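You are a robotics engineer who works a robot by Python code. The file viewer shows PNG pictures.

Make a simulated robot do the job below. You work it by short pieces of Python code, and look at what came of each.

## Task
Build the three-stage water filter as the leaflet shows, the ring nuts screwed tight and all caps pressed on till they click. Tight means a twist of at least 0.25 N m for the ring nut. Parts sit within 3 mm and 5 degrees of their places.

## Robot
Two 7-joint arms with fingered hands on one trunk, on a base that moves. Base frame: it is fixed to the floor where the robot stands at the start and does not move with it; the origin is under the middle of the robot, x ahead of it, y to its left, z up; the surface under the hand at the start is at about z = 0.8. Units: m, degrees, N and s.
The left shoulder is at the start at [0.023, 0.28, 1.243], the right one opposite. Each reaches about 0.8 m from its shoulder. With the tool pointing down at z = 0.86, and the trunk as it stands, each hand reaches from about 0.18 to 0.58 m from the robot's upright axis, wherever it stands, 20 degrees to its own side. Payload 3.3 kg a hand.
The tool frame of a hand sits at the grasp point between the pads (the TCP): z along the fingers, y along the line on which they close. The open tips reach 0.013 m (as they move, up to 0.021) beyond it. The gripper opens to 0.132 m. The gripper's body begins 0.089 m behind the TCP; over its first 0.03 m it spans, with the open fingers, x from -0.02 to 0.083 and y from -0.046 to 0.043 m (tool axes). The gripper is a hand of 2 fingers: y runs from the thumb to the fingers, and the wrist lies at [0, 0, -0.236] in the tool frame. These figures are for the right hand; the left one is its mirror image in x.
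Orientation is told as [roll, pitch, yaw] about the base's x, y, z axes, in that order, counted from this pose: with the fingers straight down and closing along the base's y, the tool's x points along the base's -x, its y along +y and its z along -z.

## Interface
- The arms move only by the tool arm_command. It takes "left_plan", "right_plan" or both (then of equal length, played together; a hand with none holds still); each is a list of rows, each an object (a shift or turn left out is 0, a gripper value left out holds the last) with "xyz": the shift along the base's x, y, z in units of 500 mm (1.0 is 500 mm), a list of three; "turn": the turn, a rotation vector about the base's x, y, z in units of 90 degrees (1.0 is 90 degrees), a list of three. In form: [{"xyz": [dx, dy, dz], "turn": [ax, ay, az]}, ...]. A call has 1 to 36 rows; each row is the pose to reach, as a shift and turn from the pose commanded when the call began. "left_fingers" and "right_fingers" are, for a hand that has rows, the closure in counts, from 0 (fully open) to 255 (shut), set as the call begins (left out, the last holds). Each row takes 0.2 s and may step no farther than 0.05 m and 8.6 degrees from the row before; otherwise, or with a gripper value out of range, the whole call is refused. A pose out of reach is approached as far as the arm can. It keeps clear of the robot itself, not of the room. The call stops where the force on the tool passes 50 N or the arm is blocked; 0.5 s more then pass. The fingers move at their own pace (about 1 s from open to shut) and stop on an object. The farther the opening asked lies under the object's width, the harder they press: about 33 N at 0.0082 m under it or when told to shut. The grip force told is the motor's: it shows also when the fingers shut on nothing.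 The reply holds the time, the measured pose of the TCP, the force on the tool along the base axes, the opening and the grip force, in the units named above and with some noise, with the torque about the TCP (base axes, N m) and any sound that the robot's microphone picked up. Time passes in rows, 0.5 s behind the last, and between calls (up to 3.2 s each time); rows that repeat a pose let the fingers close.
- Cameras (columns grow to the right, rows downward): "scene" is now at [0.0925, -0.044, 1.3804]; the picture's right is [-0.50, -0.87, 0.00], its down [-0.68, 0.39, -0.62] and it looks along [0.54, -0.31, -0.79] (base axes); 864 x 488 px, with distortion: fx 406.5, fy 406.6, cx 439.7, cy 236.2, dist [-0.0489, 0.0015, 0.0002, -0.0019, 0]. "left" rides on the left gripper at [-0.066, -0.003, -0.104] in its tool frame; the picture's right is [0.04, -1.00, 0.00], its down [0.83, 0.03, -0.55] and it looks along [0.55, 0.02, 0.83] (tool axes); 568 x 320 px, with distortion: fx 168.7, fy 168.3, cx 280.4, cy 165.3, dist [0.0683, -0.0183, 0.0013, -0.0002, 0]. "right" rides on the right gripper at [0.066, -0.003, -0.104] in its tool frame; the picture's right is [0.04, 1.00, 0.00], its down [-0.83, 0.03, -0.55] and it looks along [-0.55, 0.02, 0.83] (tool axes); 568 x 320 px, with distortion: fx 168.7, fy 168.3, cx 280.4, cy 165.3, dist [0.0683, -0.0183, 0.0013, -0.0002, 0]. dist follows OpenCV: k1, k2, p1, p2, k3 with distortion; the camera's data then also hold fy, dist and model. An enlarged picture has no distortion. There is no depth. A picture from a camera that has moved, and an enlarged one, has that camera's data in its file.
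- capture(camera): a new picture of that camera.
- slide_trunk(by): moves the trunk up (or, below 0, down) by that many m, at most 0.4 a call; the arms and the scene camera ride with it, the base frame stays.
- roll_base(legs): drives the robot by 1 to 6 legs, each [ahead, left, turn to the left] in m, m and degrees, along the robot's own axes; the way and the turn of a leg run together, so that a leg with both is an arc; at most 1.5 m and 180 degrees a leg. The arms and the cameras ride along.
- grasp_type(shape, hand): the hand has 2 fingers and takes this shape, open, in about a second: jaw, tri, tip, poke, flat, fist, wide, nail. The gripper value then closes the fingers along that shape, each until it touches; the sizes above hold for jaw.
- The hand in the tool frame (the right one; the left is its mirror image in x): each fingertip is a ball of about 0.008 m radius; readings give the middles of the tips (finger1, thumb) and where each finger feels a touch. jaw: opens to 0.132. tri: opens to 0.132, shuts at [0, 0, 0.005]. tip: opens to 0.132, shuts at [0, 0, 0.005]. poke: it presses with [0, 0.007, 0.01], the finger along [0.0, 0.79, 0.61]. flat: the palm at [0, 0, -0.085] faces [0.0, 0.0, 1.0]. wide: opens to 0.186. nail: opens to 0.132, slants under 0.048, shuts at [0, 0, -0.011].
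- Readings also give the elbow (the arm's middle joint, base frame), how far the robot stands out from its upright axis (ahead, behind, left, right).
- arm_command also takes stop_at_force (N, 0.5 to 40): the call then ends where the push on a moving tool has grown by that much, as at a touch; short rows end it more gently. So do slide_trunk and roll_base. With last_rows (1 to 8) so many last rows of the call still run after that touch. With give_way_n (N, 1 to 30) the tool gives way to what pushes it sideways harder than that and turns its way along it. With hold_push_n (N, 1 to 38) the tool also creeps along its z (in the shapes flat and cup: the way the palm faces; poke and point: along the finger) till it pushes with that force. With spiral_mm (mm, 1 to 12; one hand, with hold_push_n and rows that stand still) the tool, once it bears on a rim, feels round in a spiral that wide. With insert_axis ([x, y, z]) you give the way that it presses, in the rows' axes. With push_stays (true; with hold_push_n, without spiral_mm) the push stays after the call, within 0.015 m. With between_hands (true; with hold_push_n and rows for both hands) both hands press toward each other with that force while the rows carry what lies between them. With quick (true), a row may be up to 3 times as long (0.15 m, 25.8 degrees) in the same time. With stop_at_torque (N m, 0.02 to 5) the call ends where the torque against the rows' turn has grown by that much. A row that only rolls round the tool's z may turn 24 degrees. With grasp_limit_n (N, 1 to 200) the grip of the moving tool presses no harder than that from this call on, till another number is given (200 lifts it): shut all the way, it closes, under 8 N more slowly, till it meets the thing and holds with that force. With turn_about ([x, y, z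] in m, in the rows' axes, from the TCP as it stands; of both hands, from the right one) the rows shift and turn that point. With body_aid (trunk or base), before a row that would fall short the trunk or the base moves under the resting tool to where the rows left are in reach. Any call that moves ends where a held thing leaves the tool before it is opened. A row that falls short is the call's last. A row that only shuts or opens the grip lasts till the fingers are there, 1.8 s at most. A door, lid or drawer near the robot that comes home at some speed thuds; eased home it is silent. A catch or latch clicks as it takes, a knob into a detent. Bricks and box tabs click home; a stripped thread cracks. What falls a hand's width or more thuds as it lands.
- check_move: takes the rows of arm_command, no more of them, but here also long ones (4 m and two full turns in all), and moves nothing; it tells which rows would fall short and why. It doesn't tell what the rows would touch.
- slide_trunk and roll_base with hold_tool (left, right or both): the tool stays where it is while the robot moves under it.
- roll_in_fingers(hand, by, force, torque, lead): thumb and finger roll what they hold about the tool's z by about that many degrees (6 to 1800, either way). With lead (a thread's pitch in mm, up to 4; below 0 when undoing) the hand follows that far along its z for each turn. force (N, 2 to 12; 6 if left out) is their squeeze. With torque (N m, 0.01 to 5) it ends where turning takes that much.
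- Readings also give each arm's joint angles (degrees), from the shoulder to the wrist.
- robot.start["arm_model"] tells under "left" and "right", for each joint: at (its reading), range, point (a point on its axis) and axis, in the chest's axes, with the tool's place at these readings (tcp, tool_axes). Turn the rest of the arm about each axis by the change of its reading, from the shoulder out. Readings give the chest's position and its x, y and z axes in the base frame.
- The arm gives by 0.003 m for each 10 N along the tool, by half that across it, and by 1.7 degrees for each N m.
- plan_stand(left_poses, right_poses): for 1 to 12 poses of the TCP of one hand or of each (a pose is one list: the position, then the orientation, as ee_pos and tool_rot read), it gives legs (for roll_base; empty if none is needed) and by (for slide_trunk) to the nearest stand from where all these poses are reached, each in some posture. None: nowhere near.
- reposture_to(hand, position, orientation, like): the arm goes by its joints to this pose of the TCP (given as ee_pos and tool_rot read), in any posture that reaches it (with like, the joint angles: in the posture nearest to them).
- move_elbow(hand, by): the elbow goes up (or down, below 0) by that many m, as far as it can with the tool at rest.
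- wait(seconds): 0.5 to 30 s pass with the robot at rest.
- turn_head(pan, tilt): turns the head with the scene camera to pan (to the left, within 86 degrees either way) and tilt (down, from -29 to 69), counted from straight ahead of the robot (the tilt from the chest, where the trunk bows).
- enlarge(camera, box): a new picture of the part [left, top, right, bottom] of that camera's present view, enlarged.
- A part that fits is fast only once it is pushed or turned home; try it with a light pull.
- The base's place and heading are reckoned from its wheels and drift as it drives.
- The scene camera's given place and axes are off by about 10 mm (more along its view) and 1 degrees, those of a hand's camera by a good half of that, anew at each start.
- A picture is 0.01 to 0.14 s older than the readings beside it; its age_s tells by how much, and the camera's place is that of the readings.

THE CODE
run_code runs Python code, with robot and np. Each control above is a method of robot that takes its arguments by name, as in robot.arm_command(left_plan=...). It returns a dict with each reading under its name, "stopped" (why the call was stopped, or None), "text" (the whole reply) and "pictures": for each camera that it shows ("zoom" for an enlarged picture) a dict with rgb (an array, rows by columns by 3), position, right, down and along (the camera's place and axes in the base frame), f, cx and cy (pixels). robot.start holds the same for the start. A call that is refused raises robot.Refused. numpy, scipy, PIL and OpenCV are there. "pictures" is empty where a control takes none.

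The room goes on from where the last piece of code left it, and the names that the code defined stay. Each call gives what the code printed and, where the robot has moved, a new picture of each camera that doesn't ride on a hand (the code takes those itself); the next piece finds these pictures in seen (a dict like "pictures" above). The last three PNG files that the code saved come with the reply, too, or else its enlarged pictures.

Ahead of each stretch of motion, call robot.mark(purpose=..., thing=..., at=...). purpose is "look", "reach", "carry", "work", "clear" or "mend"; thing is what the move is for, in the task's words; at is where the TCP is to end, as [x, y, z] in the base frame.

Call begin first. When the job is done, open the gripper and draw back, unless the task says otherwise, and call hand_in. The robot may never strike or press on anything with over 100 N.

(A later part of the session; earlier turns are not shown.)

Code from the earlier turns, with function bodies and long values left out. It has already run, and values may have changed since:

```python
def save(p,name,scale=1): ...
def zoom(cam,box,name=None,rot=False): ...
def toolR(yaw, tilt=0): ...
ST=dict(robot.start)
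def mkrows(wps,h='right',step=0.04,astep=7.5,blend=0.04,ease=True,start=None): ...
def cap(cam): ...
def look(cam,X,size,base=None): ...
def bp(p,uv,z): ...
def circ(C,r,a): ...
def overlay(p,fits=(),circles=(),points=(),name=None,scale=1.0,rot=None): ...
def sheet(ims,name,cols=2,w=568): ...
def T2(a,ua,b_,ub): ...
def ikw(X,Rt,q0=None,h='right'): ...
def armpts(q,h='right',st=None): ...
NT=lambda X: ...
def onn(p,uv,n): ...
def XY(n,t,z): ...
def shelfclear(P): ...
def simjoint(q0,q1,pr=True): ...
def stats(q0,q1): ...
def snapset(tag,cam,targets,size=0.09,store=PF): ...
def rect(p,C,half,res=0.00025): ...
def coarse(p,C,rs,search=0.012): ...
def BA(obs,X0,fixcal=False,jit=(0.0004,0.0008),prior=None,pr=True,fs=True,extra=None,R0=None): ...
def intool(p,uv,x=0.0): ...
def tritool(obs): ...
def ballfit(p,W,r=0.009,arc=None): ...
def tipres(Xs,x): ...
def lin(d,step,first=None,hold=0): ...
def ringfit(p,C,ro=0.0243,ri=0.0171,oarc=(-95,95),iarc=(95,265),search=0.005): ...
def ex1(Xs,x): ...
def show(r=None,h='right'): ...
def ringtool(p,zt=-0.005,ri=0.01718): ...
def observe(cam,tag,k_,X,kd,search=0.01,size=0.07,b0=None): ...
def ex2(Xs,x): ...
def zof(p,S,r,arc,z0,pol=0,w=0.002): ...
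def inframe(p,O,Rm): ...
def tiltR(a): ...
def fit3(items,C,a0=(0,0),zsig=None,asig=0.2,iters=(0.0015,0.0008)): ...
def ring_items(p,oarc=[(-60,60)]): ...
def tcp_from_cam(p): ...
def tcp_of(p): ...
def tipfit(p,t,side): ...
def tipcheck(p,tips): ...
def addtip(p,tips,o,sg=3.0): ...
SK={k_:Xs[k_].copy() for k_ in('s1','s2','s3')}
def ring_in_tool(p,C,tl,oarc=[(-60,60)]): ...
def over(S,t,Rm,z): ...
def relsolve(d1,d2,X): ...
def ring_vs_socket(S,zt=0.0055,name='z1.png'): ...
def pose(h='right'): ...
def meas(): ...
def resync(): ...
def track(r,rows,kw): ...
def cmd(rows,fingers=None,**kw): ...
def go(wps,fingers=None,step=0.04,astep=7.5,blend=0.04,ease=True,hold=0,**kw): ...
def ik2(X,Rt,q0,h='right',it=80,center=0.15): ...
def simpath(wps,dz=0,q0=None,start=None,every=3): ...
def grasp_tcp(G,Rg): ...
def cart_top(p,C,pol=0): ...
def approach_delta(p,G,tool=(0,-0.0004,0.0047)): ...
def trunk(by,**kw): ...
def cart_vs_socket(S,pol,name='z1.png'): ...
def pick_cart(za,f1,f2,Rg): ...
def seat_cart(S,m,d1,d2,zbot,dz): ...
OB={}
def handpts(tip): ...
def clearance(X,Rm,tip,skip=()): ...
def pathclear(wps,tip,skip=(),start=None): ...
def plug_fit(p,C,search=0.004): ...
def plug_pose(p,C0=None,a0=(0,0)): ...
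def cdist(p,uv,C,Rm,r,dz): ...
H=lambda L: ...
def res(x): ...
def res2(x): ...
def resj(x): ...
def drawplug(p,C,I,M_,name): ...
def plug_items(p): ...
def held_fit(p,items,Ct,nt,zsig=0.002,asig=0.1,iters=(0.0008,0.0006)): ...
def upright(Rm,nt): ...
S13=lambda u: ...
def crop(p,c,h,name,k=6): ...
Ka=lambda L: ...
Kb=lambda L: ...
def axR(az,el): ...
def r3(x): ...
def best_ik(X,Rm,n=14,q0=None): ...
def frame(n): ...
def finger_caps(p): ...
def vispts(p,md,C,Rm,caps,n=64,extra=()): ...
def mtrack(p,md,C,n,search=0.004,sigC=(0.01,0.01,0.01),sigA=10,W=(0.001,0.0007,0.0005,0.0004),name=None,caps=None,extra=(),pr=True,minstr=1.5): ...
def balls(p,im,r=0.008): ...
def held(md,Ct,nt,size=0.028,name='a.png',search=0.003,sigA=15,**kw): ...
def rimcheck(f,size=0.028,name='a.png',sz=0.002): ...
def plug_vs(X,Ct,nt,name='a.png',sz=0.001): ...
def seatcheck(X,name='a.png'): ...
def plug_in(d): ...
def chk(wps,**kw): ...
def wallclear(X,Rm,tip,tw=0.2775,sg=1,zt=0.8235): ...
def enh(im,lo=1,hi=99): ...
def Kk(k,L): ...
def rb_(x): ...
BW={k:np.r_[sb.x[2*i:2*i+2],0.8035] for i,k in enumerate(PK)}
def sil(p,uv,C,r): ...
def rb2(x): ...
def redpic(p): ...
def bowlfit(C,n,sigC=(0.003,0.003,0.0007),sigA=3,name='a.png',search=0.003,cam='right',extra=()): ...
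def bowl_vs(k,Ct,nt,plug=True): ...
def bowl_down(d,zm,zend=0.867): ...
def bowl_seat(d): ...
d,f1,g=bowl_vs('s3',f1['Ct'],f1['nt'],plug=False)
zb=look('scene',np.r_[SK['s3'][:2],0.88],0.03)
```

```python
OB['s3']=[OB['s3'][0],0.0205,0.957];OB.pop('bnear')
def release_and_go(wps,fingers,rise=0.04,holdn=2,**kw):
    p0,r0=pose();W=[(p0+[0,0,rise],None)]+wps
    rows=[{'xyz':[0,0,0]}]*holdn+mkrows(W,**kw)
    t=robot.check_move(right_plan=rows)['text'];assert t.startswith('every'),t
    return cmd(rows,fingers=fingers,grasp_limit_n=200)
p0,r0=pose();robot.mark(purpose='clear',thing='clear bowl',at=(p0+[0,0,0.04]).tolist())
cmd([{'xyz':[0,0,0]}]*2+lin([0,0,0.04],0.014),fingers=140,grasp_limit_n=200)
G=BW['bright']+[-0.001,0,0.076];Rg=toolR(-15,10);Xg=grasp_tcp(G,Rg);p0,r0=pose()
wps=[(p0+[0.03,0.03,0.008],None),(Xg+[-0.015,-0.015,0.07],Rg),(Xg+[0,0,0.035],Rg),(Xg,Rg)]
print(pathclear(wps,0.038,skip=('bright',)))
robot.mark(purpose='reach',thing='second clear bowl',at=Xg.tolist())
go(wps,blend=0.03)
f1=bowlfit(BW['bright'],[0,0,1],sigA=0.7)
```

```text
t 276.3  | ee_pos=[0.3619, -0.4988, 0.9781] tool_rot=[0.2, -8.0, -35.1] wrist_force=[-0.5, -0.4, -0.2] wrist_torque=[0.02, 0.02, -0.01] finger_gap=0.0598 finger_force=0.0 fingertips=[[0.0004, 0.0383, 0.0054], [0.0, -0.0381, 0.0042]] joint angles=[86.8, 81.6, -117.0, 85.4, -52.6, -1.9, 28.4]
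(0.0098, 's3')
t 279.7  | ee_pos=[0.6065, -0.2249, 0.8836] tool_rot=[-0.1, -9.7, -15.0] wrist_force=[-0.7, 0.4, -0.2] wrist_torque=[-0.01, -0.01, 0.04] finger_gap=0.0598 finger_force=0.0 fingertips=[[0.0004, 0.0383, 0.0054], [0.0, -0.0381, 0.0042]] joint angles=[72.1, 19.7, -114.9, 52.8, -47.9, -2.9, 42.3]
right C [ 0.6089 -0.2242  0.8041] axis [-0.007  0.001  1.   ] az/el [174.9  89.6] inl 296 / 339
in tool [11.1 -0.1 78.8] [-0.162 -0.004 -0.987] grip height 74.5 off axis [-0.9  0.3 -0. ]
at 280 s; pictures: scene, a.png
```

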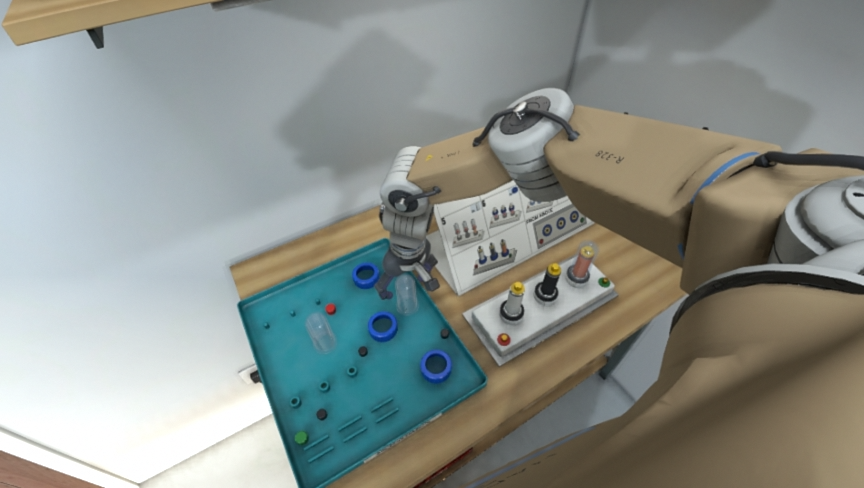

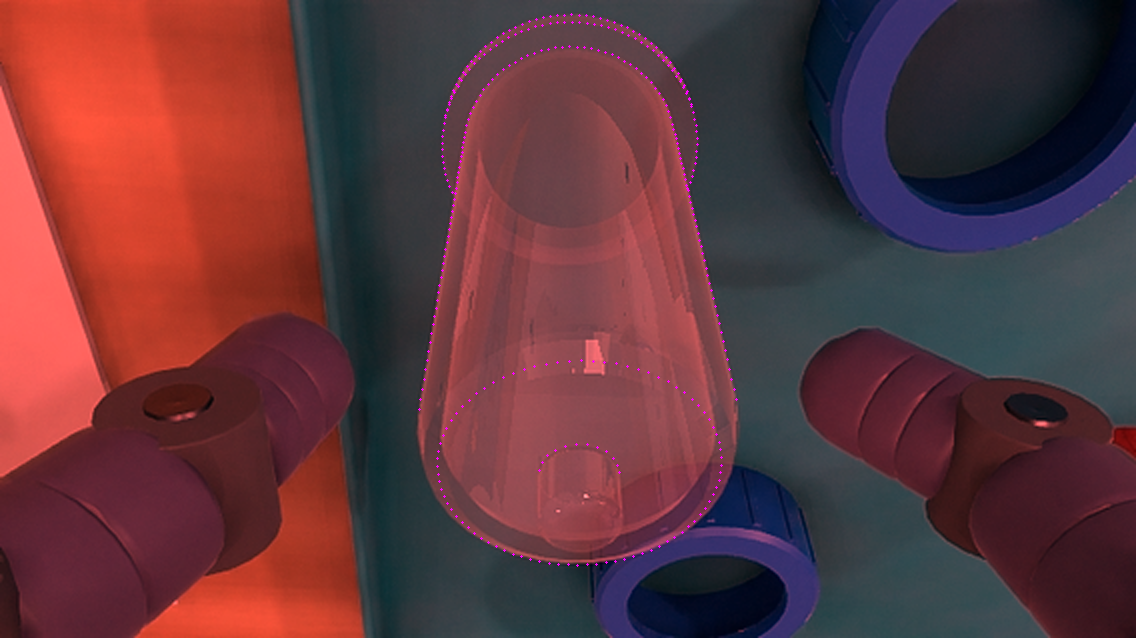

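```python
cmd([{'xyz':[0.0008/0.5,-0.0002/0.5,0.0005/0.5]}]*5,fingers=255,grasp_limit_n=14)
assert 0.033<ST['right_finger_gap']<0.039
robot.mark(purpose='carry',thing='clear bowl over the black cartridge',at=[0.390,-0.416,0.939])
cmd(lin([0,0,0.03],0.01))
Pc,Rc_=meas();f1=bowlfit(Pc+Rc_@f1['Ct'],Rc_@f1['nt'],sigC=(0.003,0.003,0.001))
Ct,nt=f1['Ct'],f1['nt']
assert ST['right_finger_force']>10 and f1['n'][2]>0.998
Rg=upright(toolR(-38,10),nt);Xh=np.r_[SK['s2'][:2],0.938]-Rg@Ct;p0,r0=pose()
wps=[(np.r_[p0[:2]+[-0.02,-0.005],1.035],None),(Xh+[0.06,0.04,0.03],Rg),(Xh+[0.003,0.002,0.026],Rg),(Xh,Rg)]
go(wps,step=0.035,blend=0.022)
d,f1,g=bowl_vs('s2',Ct,nt)
```

```text
t 281.9  | ee_pos=[0.6083, -0.2256, 0.8844] tool_rot=[-0.1, -9.7, -15.0] wrist_force=[0.6, -0.3, 0.2] mean force=[0.0, -0.35, 0.16] wrist_torque=[0.01, -0.01, 0.0] finger_gap=0.0365 finger_force=13.9 fingertips=[[-0.0004, 0.0266, 0.005], [0.0009, -0.0255, 0.0043]] touch=[[-0.0006, 0.0208, 0.0052], [0.0008, -0.019, 0.0037]] joint angles=[72.1, 19.2, -114.9, 51.9, -48.0, -2.4, 42.0]
t 282.9  | ee_pos=[0.6083, -0.2246, 0.9141] tool_rot=[0.0, -9.9, -15.0] wrist_force=[0.1, 0.3, -0.4] wrist_torque=[-0.06, 0.0, -0.01] finger_gap=0.0365 finger_force=14.0 fingertips=[[-0.0004, 0.0266, 0.005], [0.0009, -0.0255, 0.0043]] touch=[[-0.0011, 0.0212, 0.0042], [0.001, -0.0184, 0.0038]] joint angles=[77.4, 22.3, -115.8, 60.4, -50.7, -3.2, 46.0]
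right C [ 0.6086 -0.2238  0.8359] axis [-0.008  0.002  1.   ] az/el [167.   89.5] inl 280 / 331
in tool [13.2  0.6 78.6] [-0.16  -0.001 -0.987] grip height 74.7 off axis [ 1.  -1.1  0. ]
t 286.8  | ee_pos=[0.3921, -0.416, 1.0182] tool_rot=[-0.2, -8.9, -37.8] wrist_force=[0.4, -0.2, -1.1] wrist_torque=[-0.01, -0.01, -0.01] finger_gap=0.0358 finger_force=6.4 fingertips=[[-0.0004, 0.0266, 0.005], [0.0002, -0.0247, 0.0056]] touch=[[-0.0011, 0.0209, 0.0043], [0.0012, -0.0193, 0.0043]] joint angles=[93.9, 79.8, -113.4, 106.6, -65.6, -12.3, 51.9]
right C [ 0.3911 -0.4151  0.9385] axis [0.004 0.004 1.   ] az/el [43.1 89.7] inl 266 / 332
in tool [12.8  0.4 79.1] [-0.156  0.    -0.988] grip height 75.1 off axis [ 0.4 -1.3  0. ]
right C [ 0.3912 -0.415   0.9387] axis [0.005 0.002 1.   ] az/el [25.1 89.7] inl 178 / 203
right C [ 0.3889 -0.4157  0.9321] axis [ 0.005 -0.003  1.   ] az/el [-32.1  89.6] inl 134 / 171
mouth to target [-2.3 -0.7 -6.5]
at 287 s; pictures: scene, a.png, b.png
```

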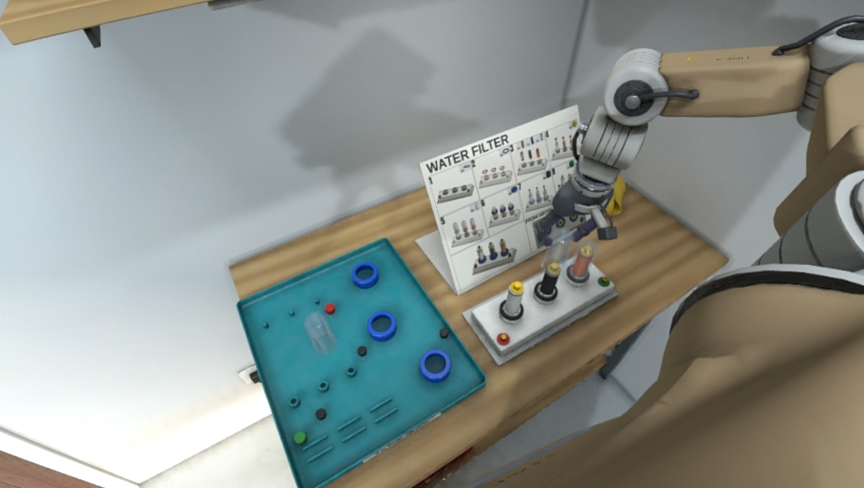

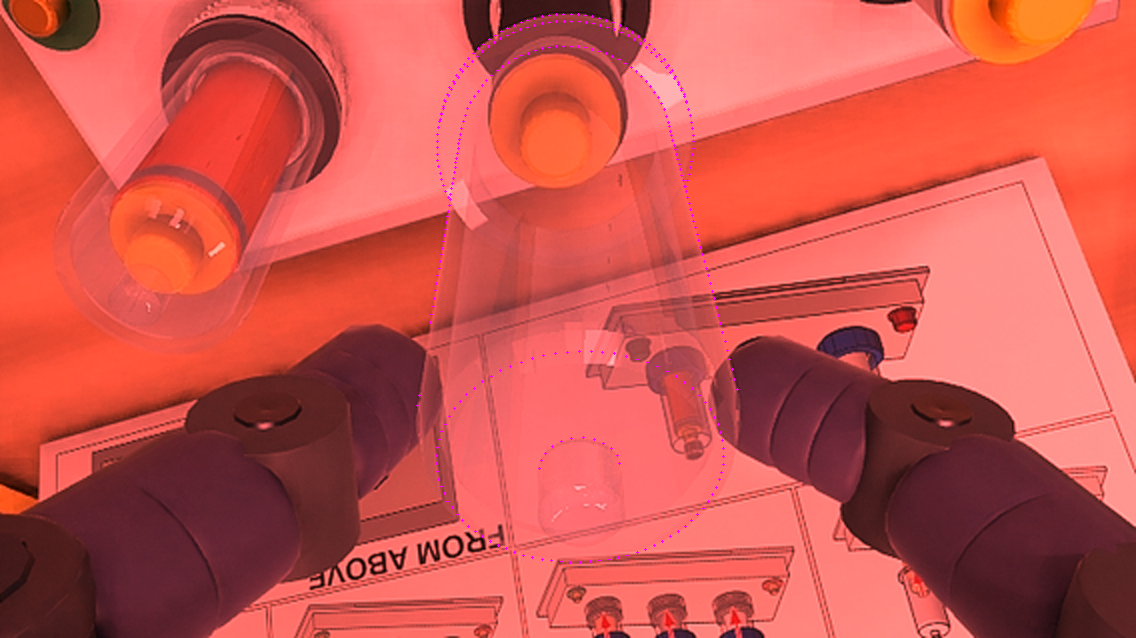

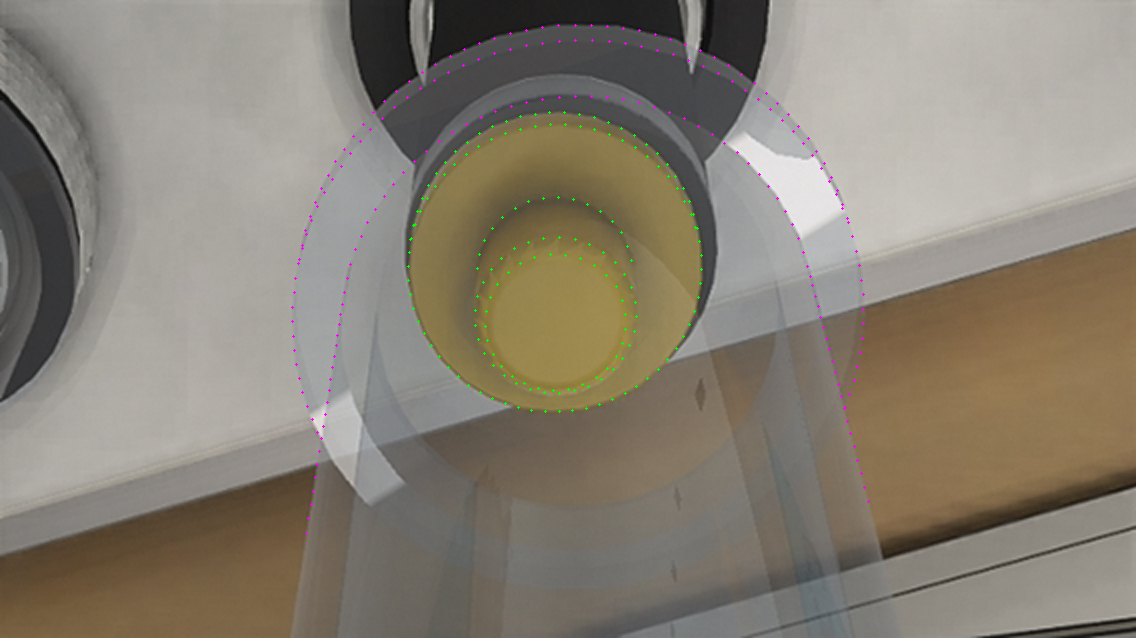

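```python
bowl_down(d*0.75,f1['C'][2],0.8655)
d,f1,g=bowl_vs('s2',f1['Ct'],f1['nt'],plug=False)
def bowl_seat(d):
    h=-d[2];return cmd([{'xyz':(np.array([d[0]*0.9,d[1]*0.9,-z])/0.5).tolist()} for z in [0.0005]+list(np.linspace(0.002,h+0.0015,4))],stop_at_force=3.5)
if np.linalg.norm(d[:2])<0.003:
    bowl_seat(d+[0.0003,-0.0002,0]);d,f1,g=bowl_vs('s2',f1['Ct'],f1['nt'],plug=False)
zb=look('scene',np.r_[SK['s2'][:2],0.88],0.03);save(zb,'a.png',1.3)
```

```text
t 290.6  | ee_pos=[0.39, -0.4172, 0.9452] tool_rot=[0.1, -9.5, -37.9] wrist_force=[0.1, 0.2, -0.7] wrist_torque=[-0.01, 0.01, 0.0] finger_gap=0.0358 finger_force=6.2 fingertips=[[-0.0004, 0.0266, 0.005], [0.0002, -0.0247, 0.0056]] touch=[[-0.0008, 0.0212, 0.005], [0.0007, -0.0189, 0.0044]] joint angles=[84.8, 74.2, -122.7, 98.8, -46.3, -14.0, 48.5]
right C [ 0.3905 -0.4173  0.8644] axis [-0.007  0.002  1.   ] az/el [162.7  89.6] inl 243 / 330
in tool [12.8  0.6 79.6] [-0.158 -0.    -0.987] grip height 75.6 off axis [ 0.2 -1.2  0. ]
right C [ 0.3905 -0.4173  0.8646] axis [-0.007  0.002  1.   ] az/el [164.3  89.6] inl 185 / 202
right C [ 0.3899 -0.4161  0.8582] axis [-0.005 -0.005  1.   ] az/el [-137.    89.6] inl 110 / 210
mouth to target [-0.6  1.3 -6.4]
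t 292.5 STOP:stopped in row 5 (right hand): the force on the tool changed by as much as was asked; the commanded pose now l | ee_pos=[0.3903, -0.4152, 0.9369] tool_rot=[0.1, -9.5, -37.9] wrist_force=[0.4, -0.5, 0.2] wrist_torque=[-0.03, 0.04, 0.01] finger_gap=0.0364 finger_force=8.5 fingertips=[[-0.0004, 0.0266, 0.005], [0.0006, -0.0249, 0.0037]] touch=[[-0.0011, 0.0212, 0.005], [0.0015, -0.0192, 0.0048]] joint angles=[83.4, 73.4, -122.8, 98.0, -44.8, -14.2, 48.5]
right C [ 0.39   -0.4146  0.8564] axis [-0.001  0.005  1.   ] az/el [96.2 89.7] inl 251 / 331
in tool [12.9  0.2 79.4] [-0.161  0.005 -0.987] grip height 75.4 off axis [ 0.  -1.2  0. ]
right C [ 0.39   -0.4145  0.8566] axis [-0.002  0.005  1.   ] az/el [113.6  89.7] inl 174 / 203
right C [ 0.3894 -0.4144  0.858 ] axis [-0.003 -0.005  1.   ] az/el [-125.2   89.7] inl 121 / 209
mouth to target [-0.6  0.1  1.3]
at 292 s; pictures: scene, b.png, a.png
```

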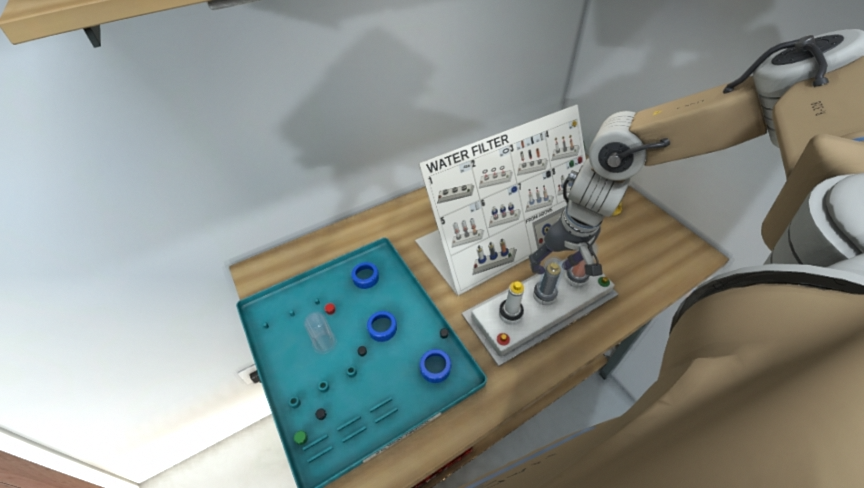

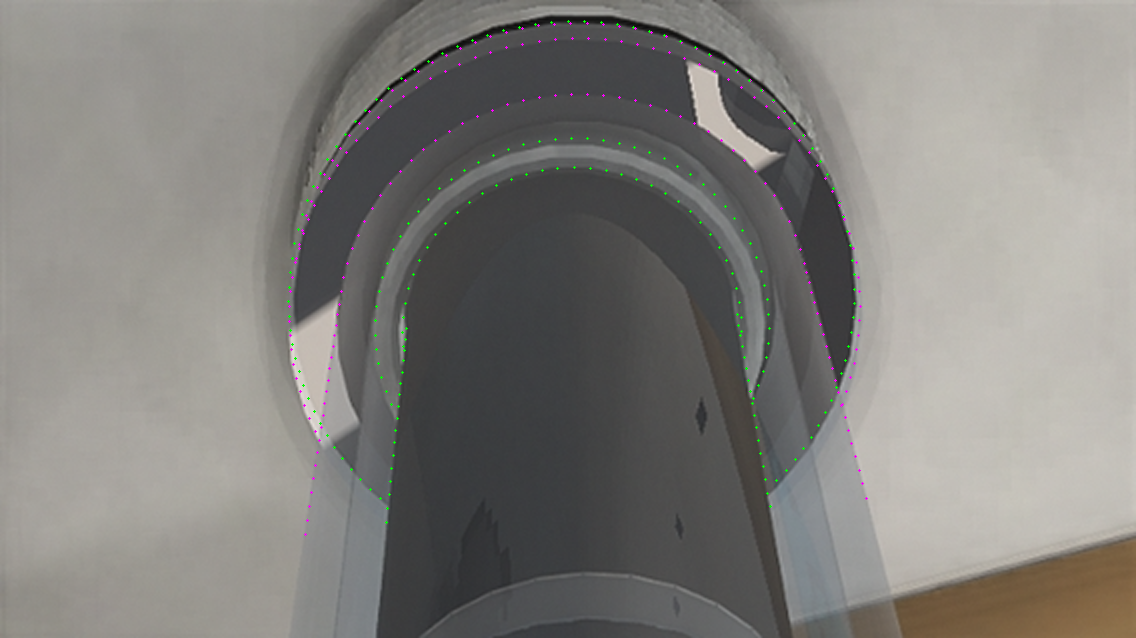

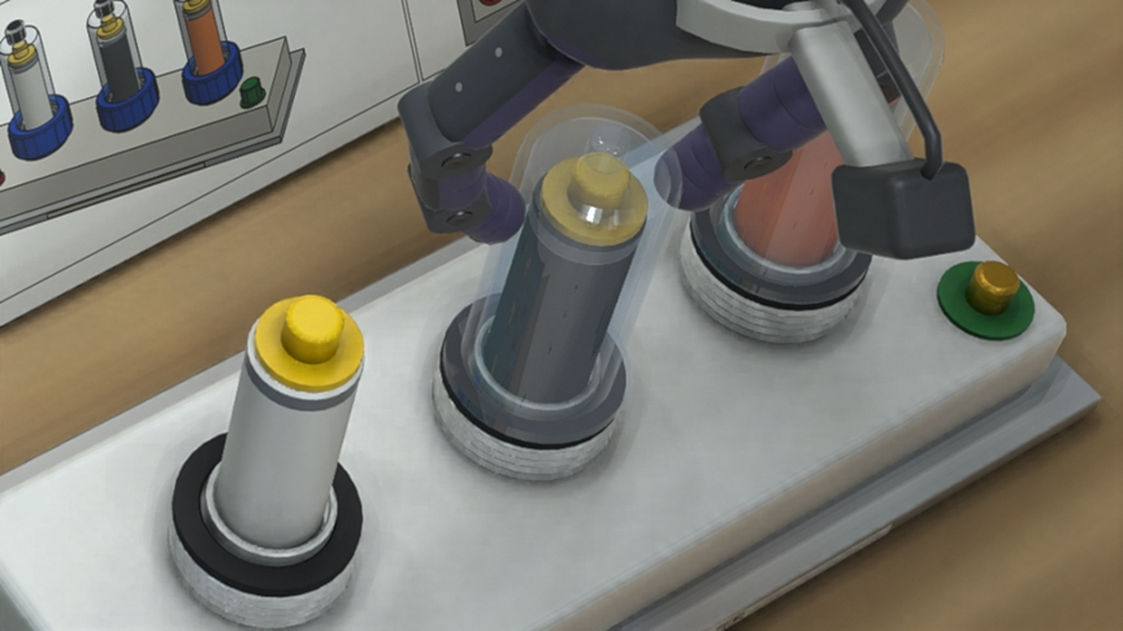

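```python
OB['s2']=[OB['s2'][0],0.0205,0.957];OB.pop('bright')
p0,r0=pose();print(clearance(p0,r0,0.036,skip=('s2',)))
robot.mark(purpose='clear',thing='clear bowl',at=(p0+[0,0,0.042]).tolist())
cmd([{'xyz':[0,0,0]}]*2+lin([0,0,0.042],0.014),fingers=146,grasp_limit_n=200)
G=BW['bfar']+[-0.001,0,0.076];p0,r0=pose()
for tl in(16,20,24):
    Rg=toolR(5,tl);Xg=grasp_tcp(G,Rg)
    wps=[(p0+[0.03,0.03,0.008],None),(Xg+[-0.02,-0.02,0.065],Rg),(Xg+[0,0,0.035],Rg),(Xg,Rg)]
    t=chk(wps);print(tl,pathclear(wps,0.038,skip=('bfar',)),t)
    if t.startswith('every'): break
q=simpath(wps)
assert t.startswith('every')
robot.mark(purpose='reach',thing='third clear bowl',at=Xg.tolist())
go(wps,blend=0.03)
f1=bowlfit(BW['bfar'],[0,0,1],sigA=0.7)
```

```text
(0.0141, 's3')
t 295.1  | ee_pos=[0.3873, -0.4153, 0.9791] tool_rot=[0.1, -9.5, -37.9] wrist_force=[0.1, 0.3, 0.0] wrist_torque=[0.01, 0.02, 0.03] finger_gap=0.0568 finger_force=0.0 fingertips=[[0.0004, 0.0354, 0.005], [0.0, -0.037, 0.0041]] joint angles=[89.8, 78.4, -119.1, 103.9, -55.0, -14.1, 49.5]
16 (0.0108, 's2') every row is in reach
0 [ 0.403 -0.401  0.983] [  81   75 -107  103  -59  -15   52] 0.0 m 25 shelf 0.22
3 [ 0.476 -0.308  0.978] [  84   57 -112  103  -59  -18   60] 0.0 m 25 shelf 0.194
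6 [ 0.547 -0.212  0.966] [  83   37 -112   94  -56  -18   58] 0.0 m 27 shelf 0.183
9 [ 0.618 -0.117  0.955] [  80   17 -109   74  -55  -14   46] 0.0 m 29 shelf 0.179
12 [ 0.671 -0.052  0.896] [  69  -10 -117   26  -46    3   29] 0.0 m 14 shelf 0.229
13 [ 0.671 -0.052  0.884] [  68  -13 -131   22  -41   12   38] 0.0 m 10 shelf 0.244
t 298.5  | ee_pos=[0.6723, -0.0517, 0.8837] tool_rot=[-0.2, -15.6, 4.8] wrist_force=[0.0, 0.1, 0.0] wrist_torque=[0.03, 0.0, 0.0] finger_gap=0.0568 finger_force=0.0 fingertips=[[0.0004, 0.0354, 0.005], [0.0, -0.037, 0.0041]] joint angles=[67.6, -12.0, -125.3, 22.4, -43.1, 8.3, 33.8]
right C [ 0.6709 -0.0519  0.8051] axis [-0.008 -0.002  1.   ] az/el [-167.7   89.5] inl 278 / 341
in tool [21.4 -1.3 77. ] [-0.26  -0.005 -0.965] grip height 75.0 off axis [1.8 1.5 0. ]
at 299 s; pictures: scene, a.png
```

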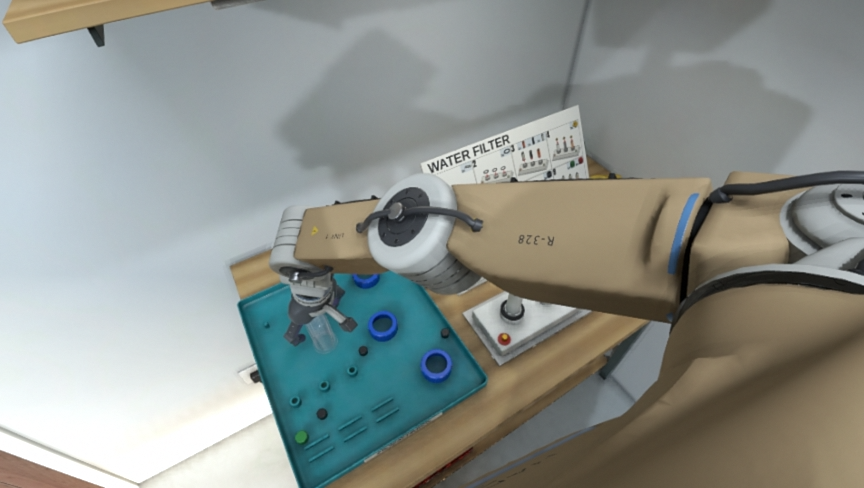

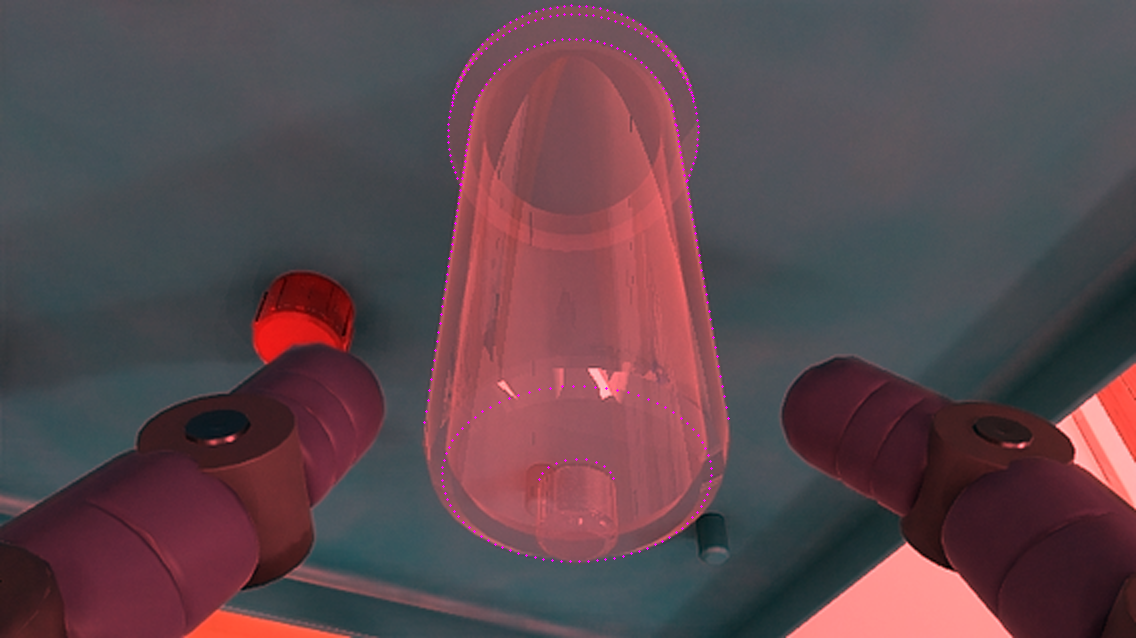

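```python
cmd([{'xyz':[-0.0012/0.5,-0.0016/0.5,0.0005/0.5]}]*5,fingers=255,grasp_limit_n=14)
assert 0.033<ST['right_finger_gap']<0.039
robot.mark(purpose='carry',thing='clear bowl over the white cartridge',at=[0.419,-0.333,0.939])
cmd(lin([0,0,0.03],0.01))
Pc,Rc_=meas();f1=bowlfit(Pc+Rc_@(f1['Ct']+[-0.001,0.0015,0]),Rc_@f1['nt'],sigC=(0.003,0.003,0.001))
Ct,nt=f1['Ct'],f1['nt']
assert ST['right_finger_force']>5 and f1['n'][2]>0.998
Rg=upright(toolR(-30,16),nt);Xh=np.r_[SK['s1'][:2],0.938]-Rg@Ct;p0,r0=pose()
wps=[(np.r_[p0[:2]+[-0.06,-0.06],1.01],None),(Xh+[0.06,0.06,0.028],Rg),(Xh+[0.003,0.002,0.024],Rg),(Xh,Rg)]
go(wps,step=0.035,blend=0.022)
d,f1,g=bowl_vs('s1',Ct,nt)
```

```text
t 300.7  | ee_pos=[0.6699, -0.0555, 0.8833] tool_rot=[-0.2, -15.7, 4.7] wrist_force=[0.1, 0.0, 0.1] mean force=[-0.03, -0.08, 0.17] wrist_torque=[0.03, 0.04, 0.02] finger_gap=0.0353 finger_force=13.8 fingertips=[[0.0006, 0.0235, 0.0041], [0.0, -0.0249, 0.0042]] touch=[[0.0001, 0.0188, 0.0052], [0.0003, -0.02, 0.004]] joint angles=[68.9, -8.9, -122.6, 28.6, -43.5, 4.3, 34.1]
t 302.3  | ee_pos=[0.6686, -0.0562, 0.9142] tool_rot=[-0.2, -15.7, 4.7] wrist_force=[-0.5, -0.6, -0.5] wrist_torque=[0.03, -0.05, 0.01] finger_gap=0.0353 finger_force=13.8 fingertips=[[0.0006, 0.0235, 0.0041], [0.0, -0.0249, 0.0042]] touch=[[0.0, 0.0197, 0.0045], [-0.0003, -0.0195, 0.0047]] joint angles=[74.5, -3.3, -117.8, 42.4, -47.6, -1.5, 36.9]
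right C [ 0.6681 -0.0544  0.8348] axis [-0.01  -0.006  1.   ] az/el [-148.1   89.3] inl 279 / 325
in tool [20.2 -0.  77. ] [-0.26  -0.006 -0.966] grip height 74.6 off axis [0.9 0.3 0. ]
t 306.1  | ee_pos=[0.4174, -0.3324, 1.0168] tool_rot=[-0.4, -15.0, -29.9] wrist_force=[0.6, -0.9, -0.9] wrist_torque=[0.0, 0.01, 0.0] finger_gap=0.0354 finger_force=14.1 fingertips=[[0.0006, 0.0235, 0.0041], [0.0, -0.0249, 0.0042]] touch=[[0.0005, 0.0188, 0.0046], [0.0002, -0.0202, 0.0036]] joint angles=[90.3, 71.8, -113.4, 122.4, -64.0, -26.1, 65.4]
right C [ 0.4185 -0.3333  0.9377] axis [0. 0. 1.] az/el [54. 90.] inl 256 / 326
in tool [20.2 -0.1 77. ] [-0.259 -0.005 -0.966] grip height 74.6 off axis [ 0.9 -0.3 -0. ]
right C [ 0.4186 -0.3333  0.9378] axis [ 0.002 -0.     1.   ] az/el [-0.7 89.9] inl 192 / 206
right C [ 0.4198 -0.3333  0.932 ] axis [ 0.015 -0.009  1.   ] az/el [-31.6  89. ] inl 124 / 173
mouth to target [ 1.2 -0.1 -5.8]
at 306 s; pictures: scene, a.png, b.png
```

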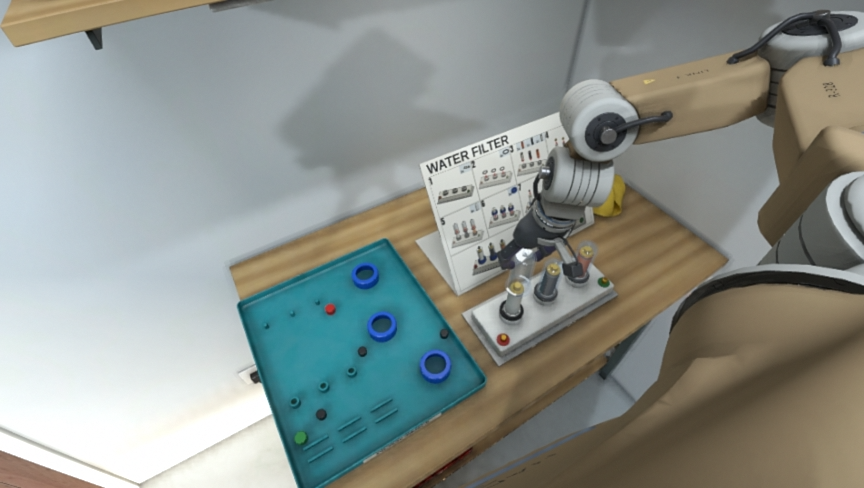

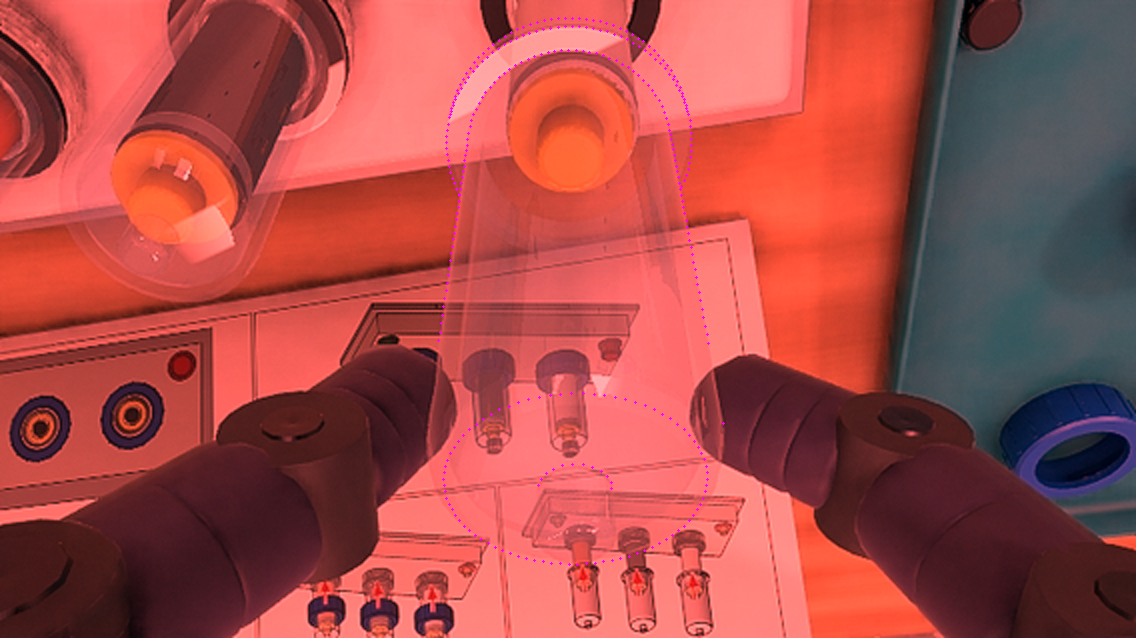

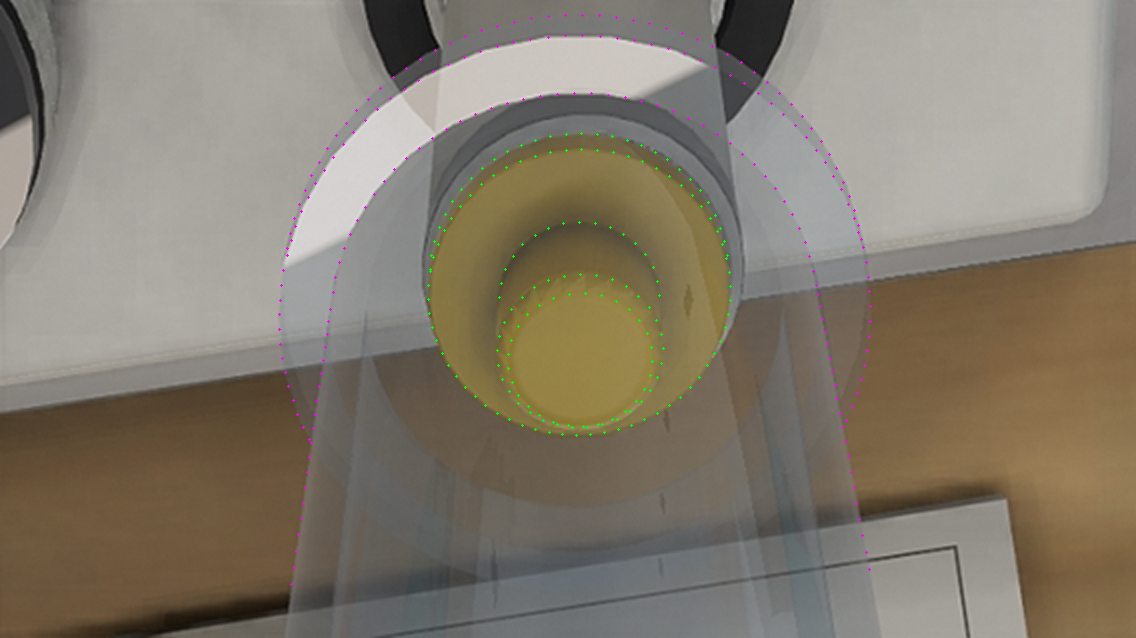

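```python
bowl_down(d*0.6,f1['C'][2],0.8655)
d,f1,g=bowl_vs('s1',f1['Ct'],f1['nt'],plug=False)
if np.linalg.norm(d[:2])<0.003:
    bowl_seat(d+[0.0003,-0.0002,0]);d,f1,g=bowl_vs('s1',f1['Ct'],f1['nt'],plug=False)
zb=look('scene',np.r_[OB['nnear'][0],0.82],0.02);save(zb,'a.png',1.3)
```

```text
t 309.9  | ee_pos=[0.4195, -0.3326, 0.9466] tool_rot=[-0.4, -15.0, -29.9] wrist_force=[0.0, 0.1, 0.0] wrist_torque=[-0.01, 0.01, -0.01] finger_gap=0.0354 finger_force=14.2 fingertips=[[0.0006, 0.0235, 0.0041], [0.0, -0.0249, 0.0042]] touch=[[-0.0001, 0.0192, 0.0048], [0.0002, -0.0203, 0.0048]] joint angles=[79.6, 66.5, -118.9, 112.2, -46.6, -30.7, 56.7]
right C [ 0.4197 -0.3331  0.8658] axis [-0.003  0.004  1.   ] az/el [126.7  89.7] inl 248 / 326
in tool [20.1 -0.1 77.1] [-0.256 -0.003 -0.967] grip height 74.7 off axis [ 0.9 -0.5  0. ]
right C [ 0.4198 -0.333   0.8659] axis [-0.001  0.002  1.   ] az/el [106.4  89.9] inl 184 / 206
right C [ 0.4184 -0.3319  0.8581] axis [-0.005  0.     1.   ] az/el [178.1  89.7] inl 100 / 211
mouth to target [-1.4  1.1 -7.7]
t 311.8 STOP:stopped in row 5 (right hand): the force on the tool changed by as much as was asked; the commanded pose now l | ee_pos=[0.4176, -0.3306, 0.9377] tool_rot=[-0.4, -15.0, -29.9] wrist_force=[0.2, 0.7, 0.4] wrist_torque=[-0.02, -0.03, 0.02] finger_gap=0.0354 finger_force=13.9 fingertips=[[0.0006, 0.0235, 0.0041], [0.0, -0.0249, 0.0042]] touch=[[0.0001, 0.019, 0.0051], [-0.0003, -0.0193, 0.004]] joint angles=[77.9, 66.0, -119.1, 111.1, -44.4, -31.2, 55.7]
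right C [ 0.4187 -0.3309  0.8568] axis [-0.005  0.006  1.   ] az/el [131.1  89.5] inl 239 / 327
in tool [19.5 -0.1 77.6] [-0.252 -0.002 -0.968] grip height 75.0 off axis [ 0.5 -0.4  0. ]
right C [ 0.4188 -0.3307  0.857 ] axis [-0.008  0.005  1.   ] az/el [149.9  89.5] inl 134 / 206
right C [ 0.4183 -0.3305  0.8586] axis [-0.005  0.002  1.   ] az/el [152.9  89.7] inl 116 / 211
mouth to target [-0.4  0.2  1.5]
at 312 s; pictures: scene, b.png, a.png
```

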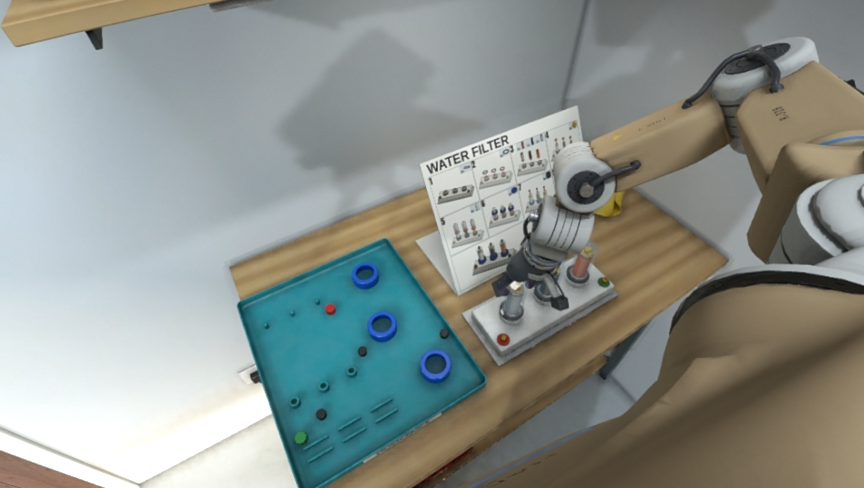

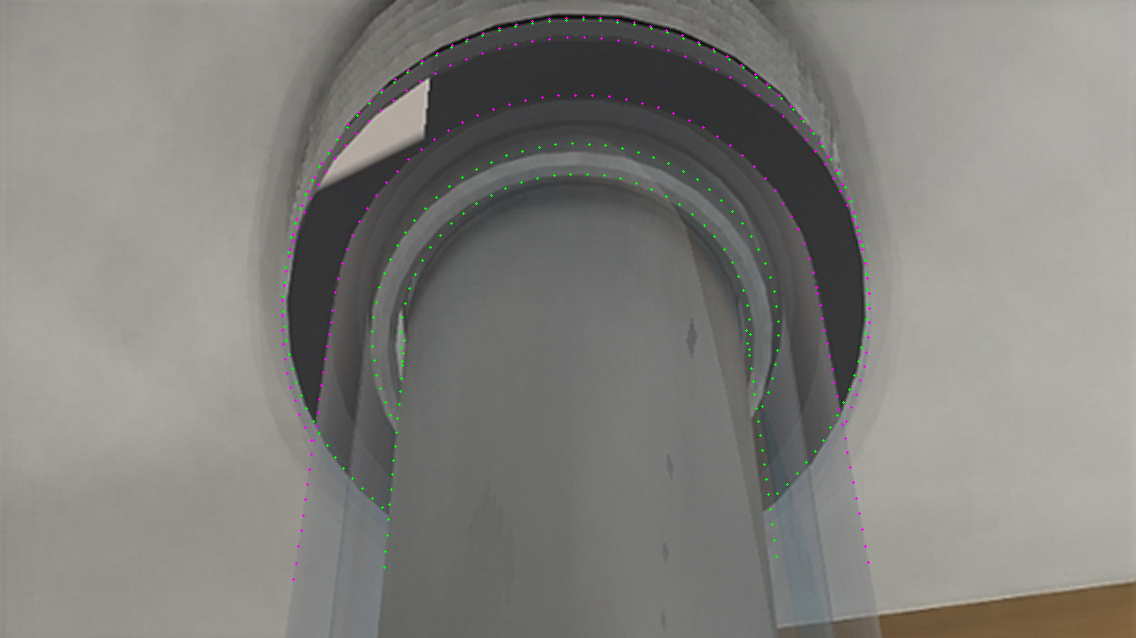

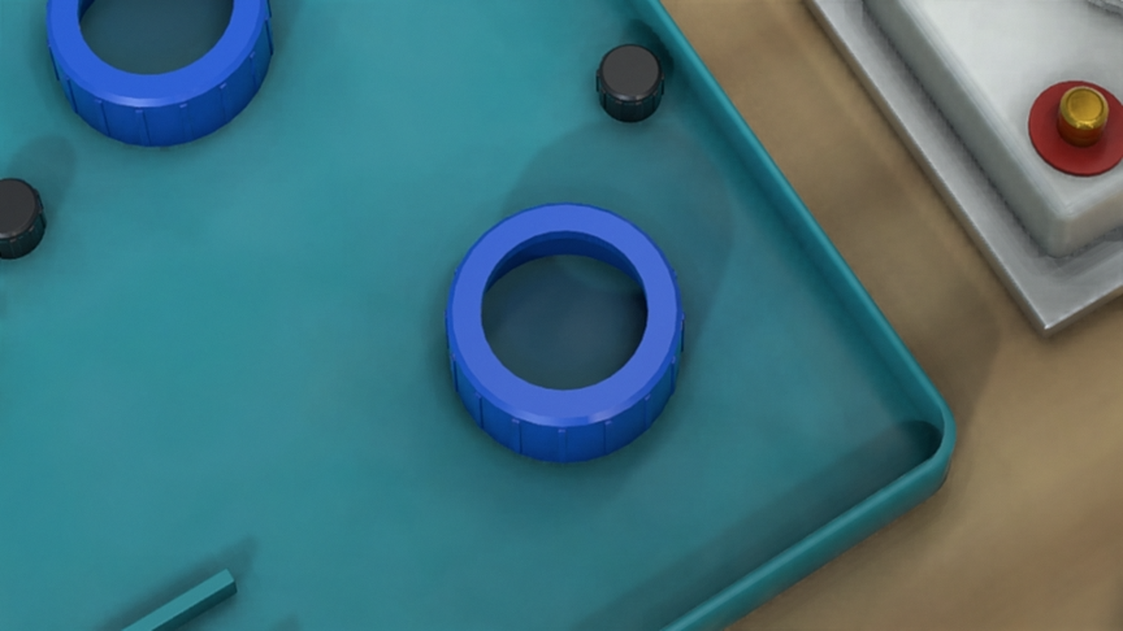

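```python
OB['s1']=[OB['s1'][0],0.0205,0.957];OB.pop('bfar')
p0,r0=pose();robot.mark(purpose='clear',thing='clear bowl',at=(p0+[0,0,0.045]).tolist())
cmd([{'xyz':[0,0,0]}]*2+lin([0,0,0.045],0.015),fingers=143,grasp_limit_n=200)
ph=cap('right');save(ph,'h.png',2)
zb=look('scene',pose()[0]+[0,0,0.045],0.08);save(zb,'b.png',1.5)
zl=zoom('left',[0,100,568,320]);print(ST['left_fingertips'])
```

```text
t 314.1  | ee_pos=[0.4177, -0.331, 0.9834] tool_rot=[-0.4, -15.0, -29.9] wrist_force=[-0.3, -0.9, 0.1] wrist_torque=[-0.01, 0.0, 0.0] finger_gap=0.0581 finger_force=0.0 fingertips=[[-0.0005, 0.0368, 0.0052], [-0.0001, -0.0382, 0.0043]] joint angles=[84.7, 69.9, -115.7, 118.3, -55.8, -29.4, 61.2]
[[-0.0003, 0.0735, 0.0043], [0.0005, -0.0758, 0.0052]]
at 314 s; pictures: scene, h.png, b.png
```

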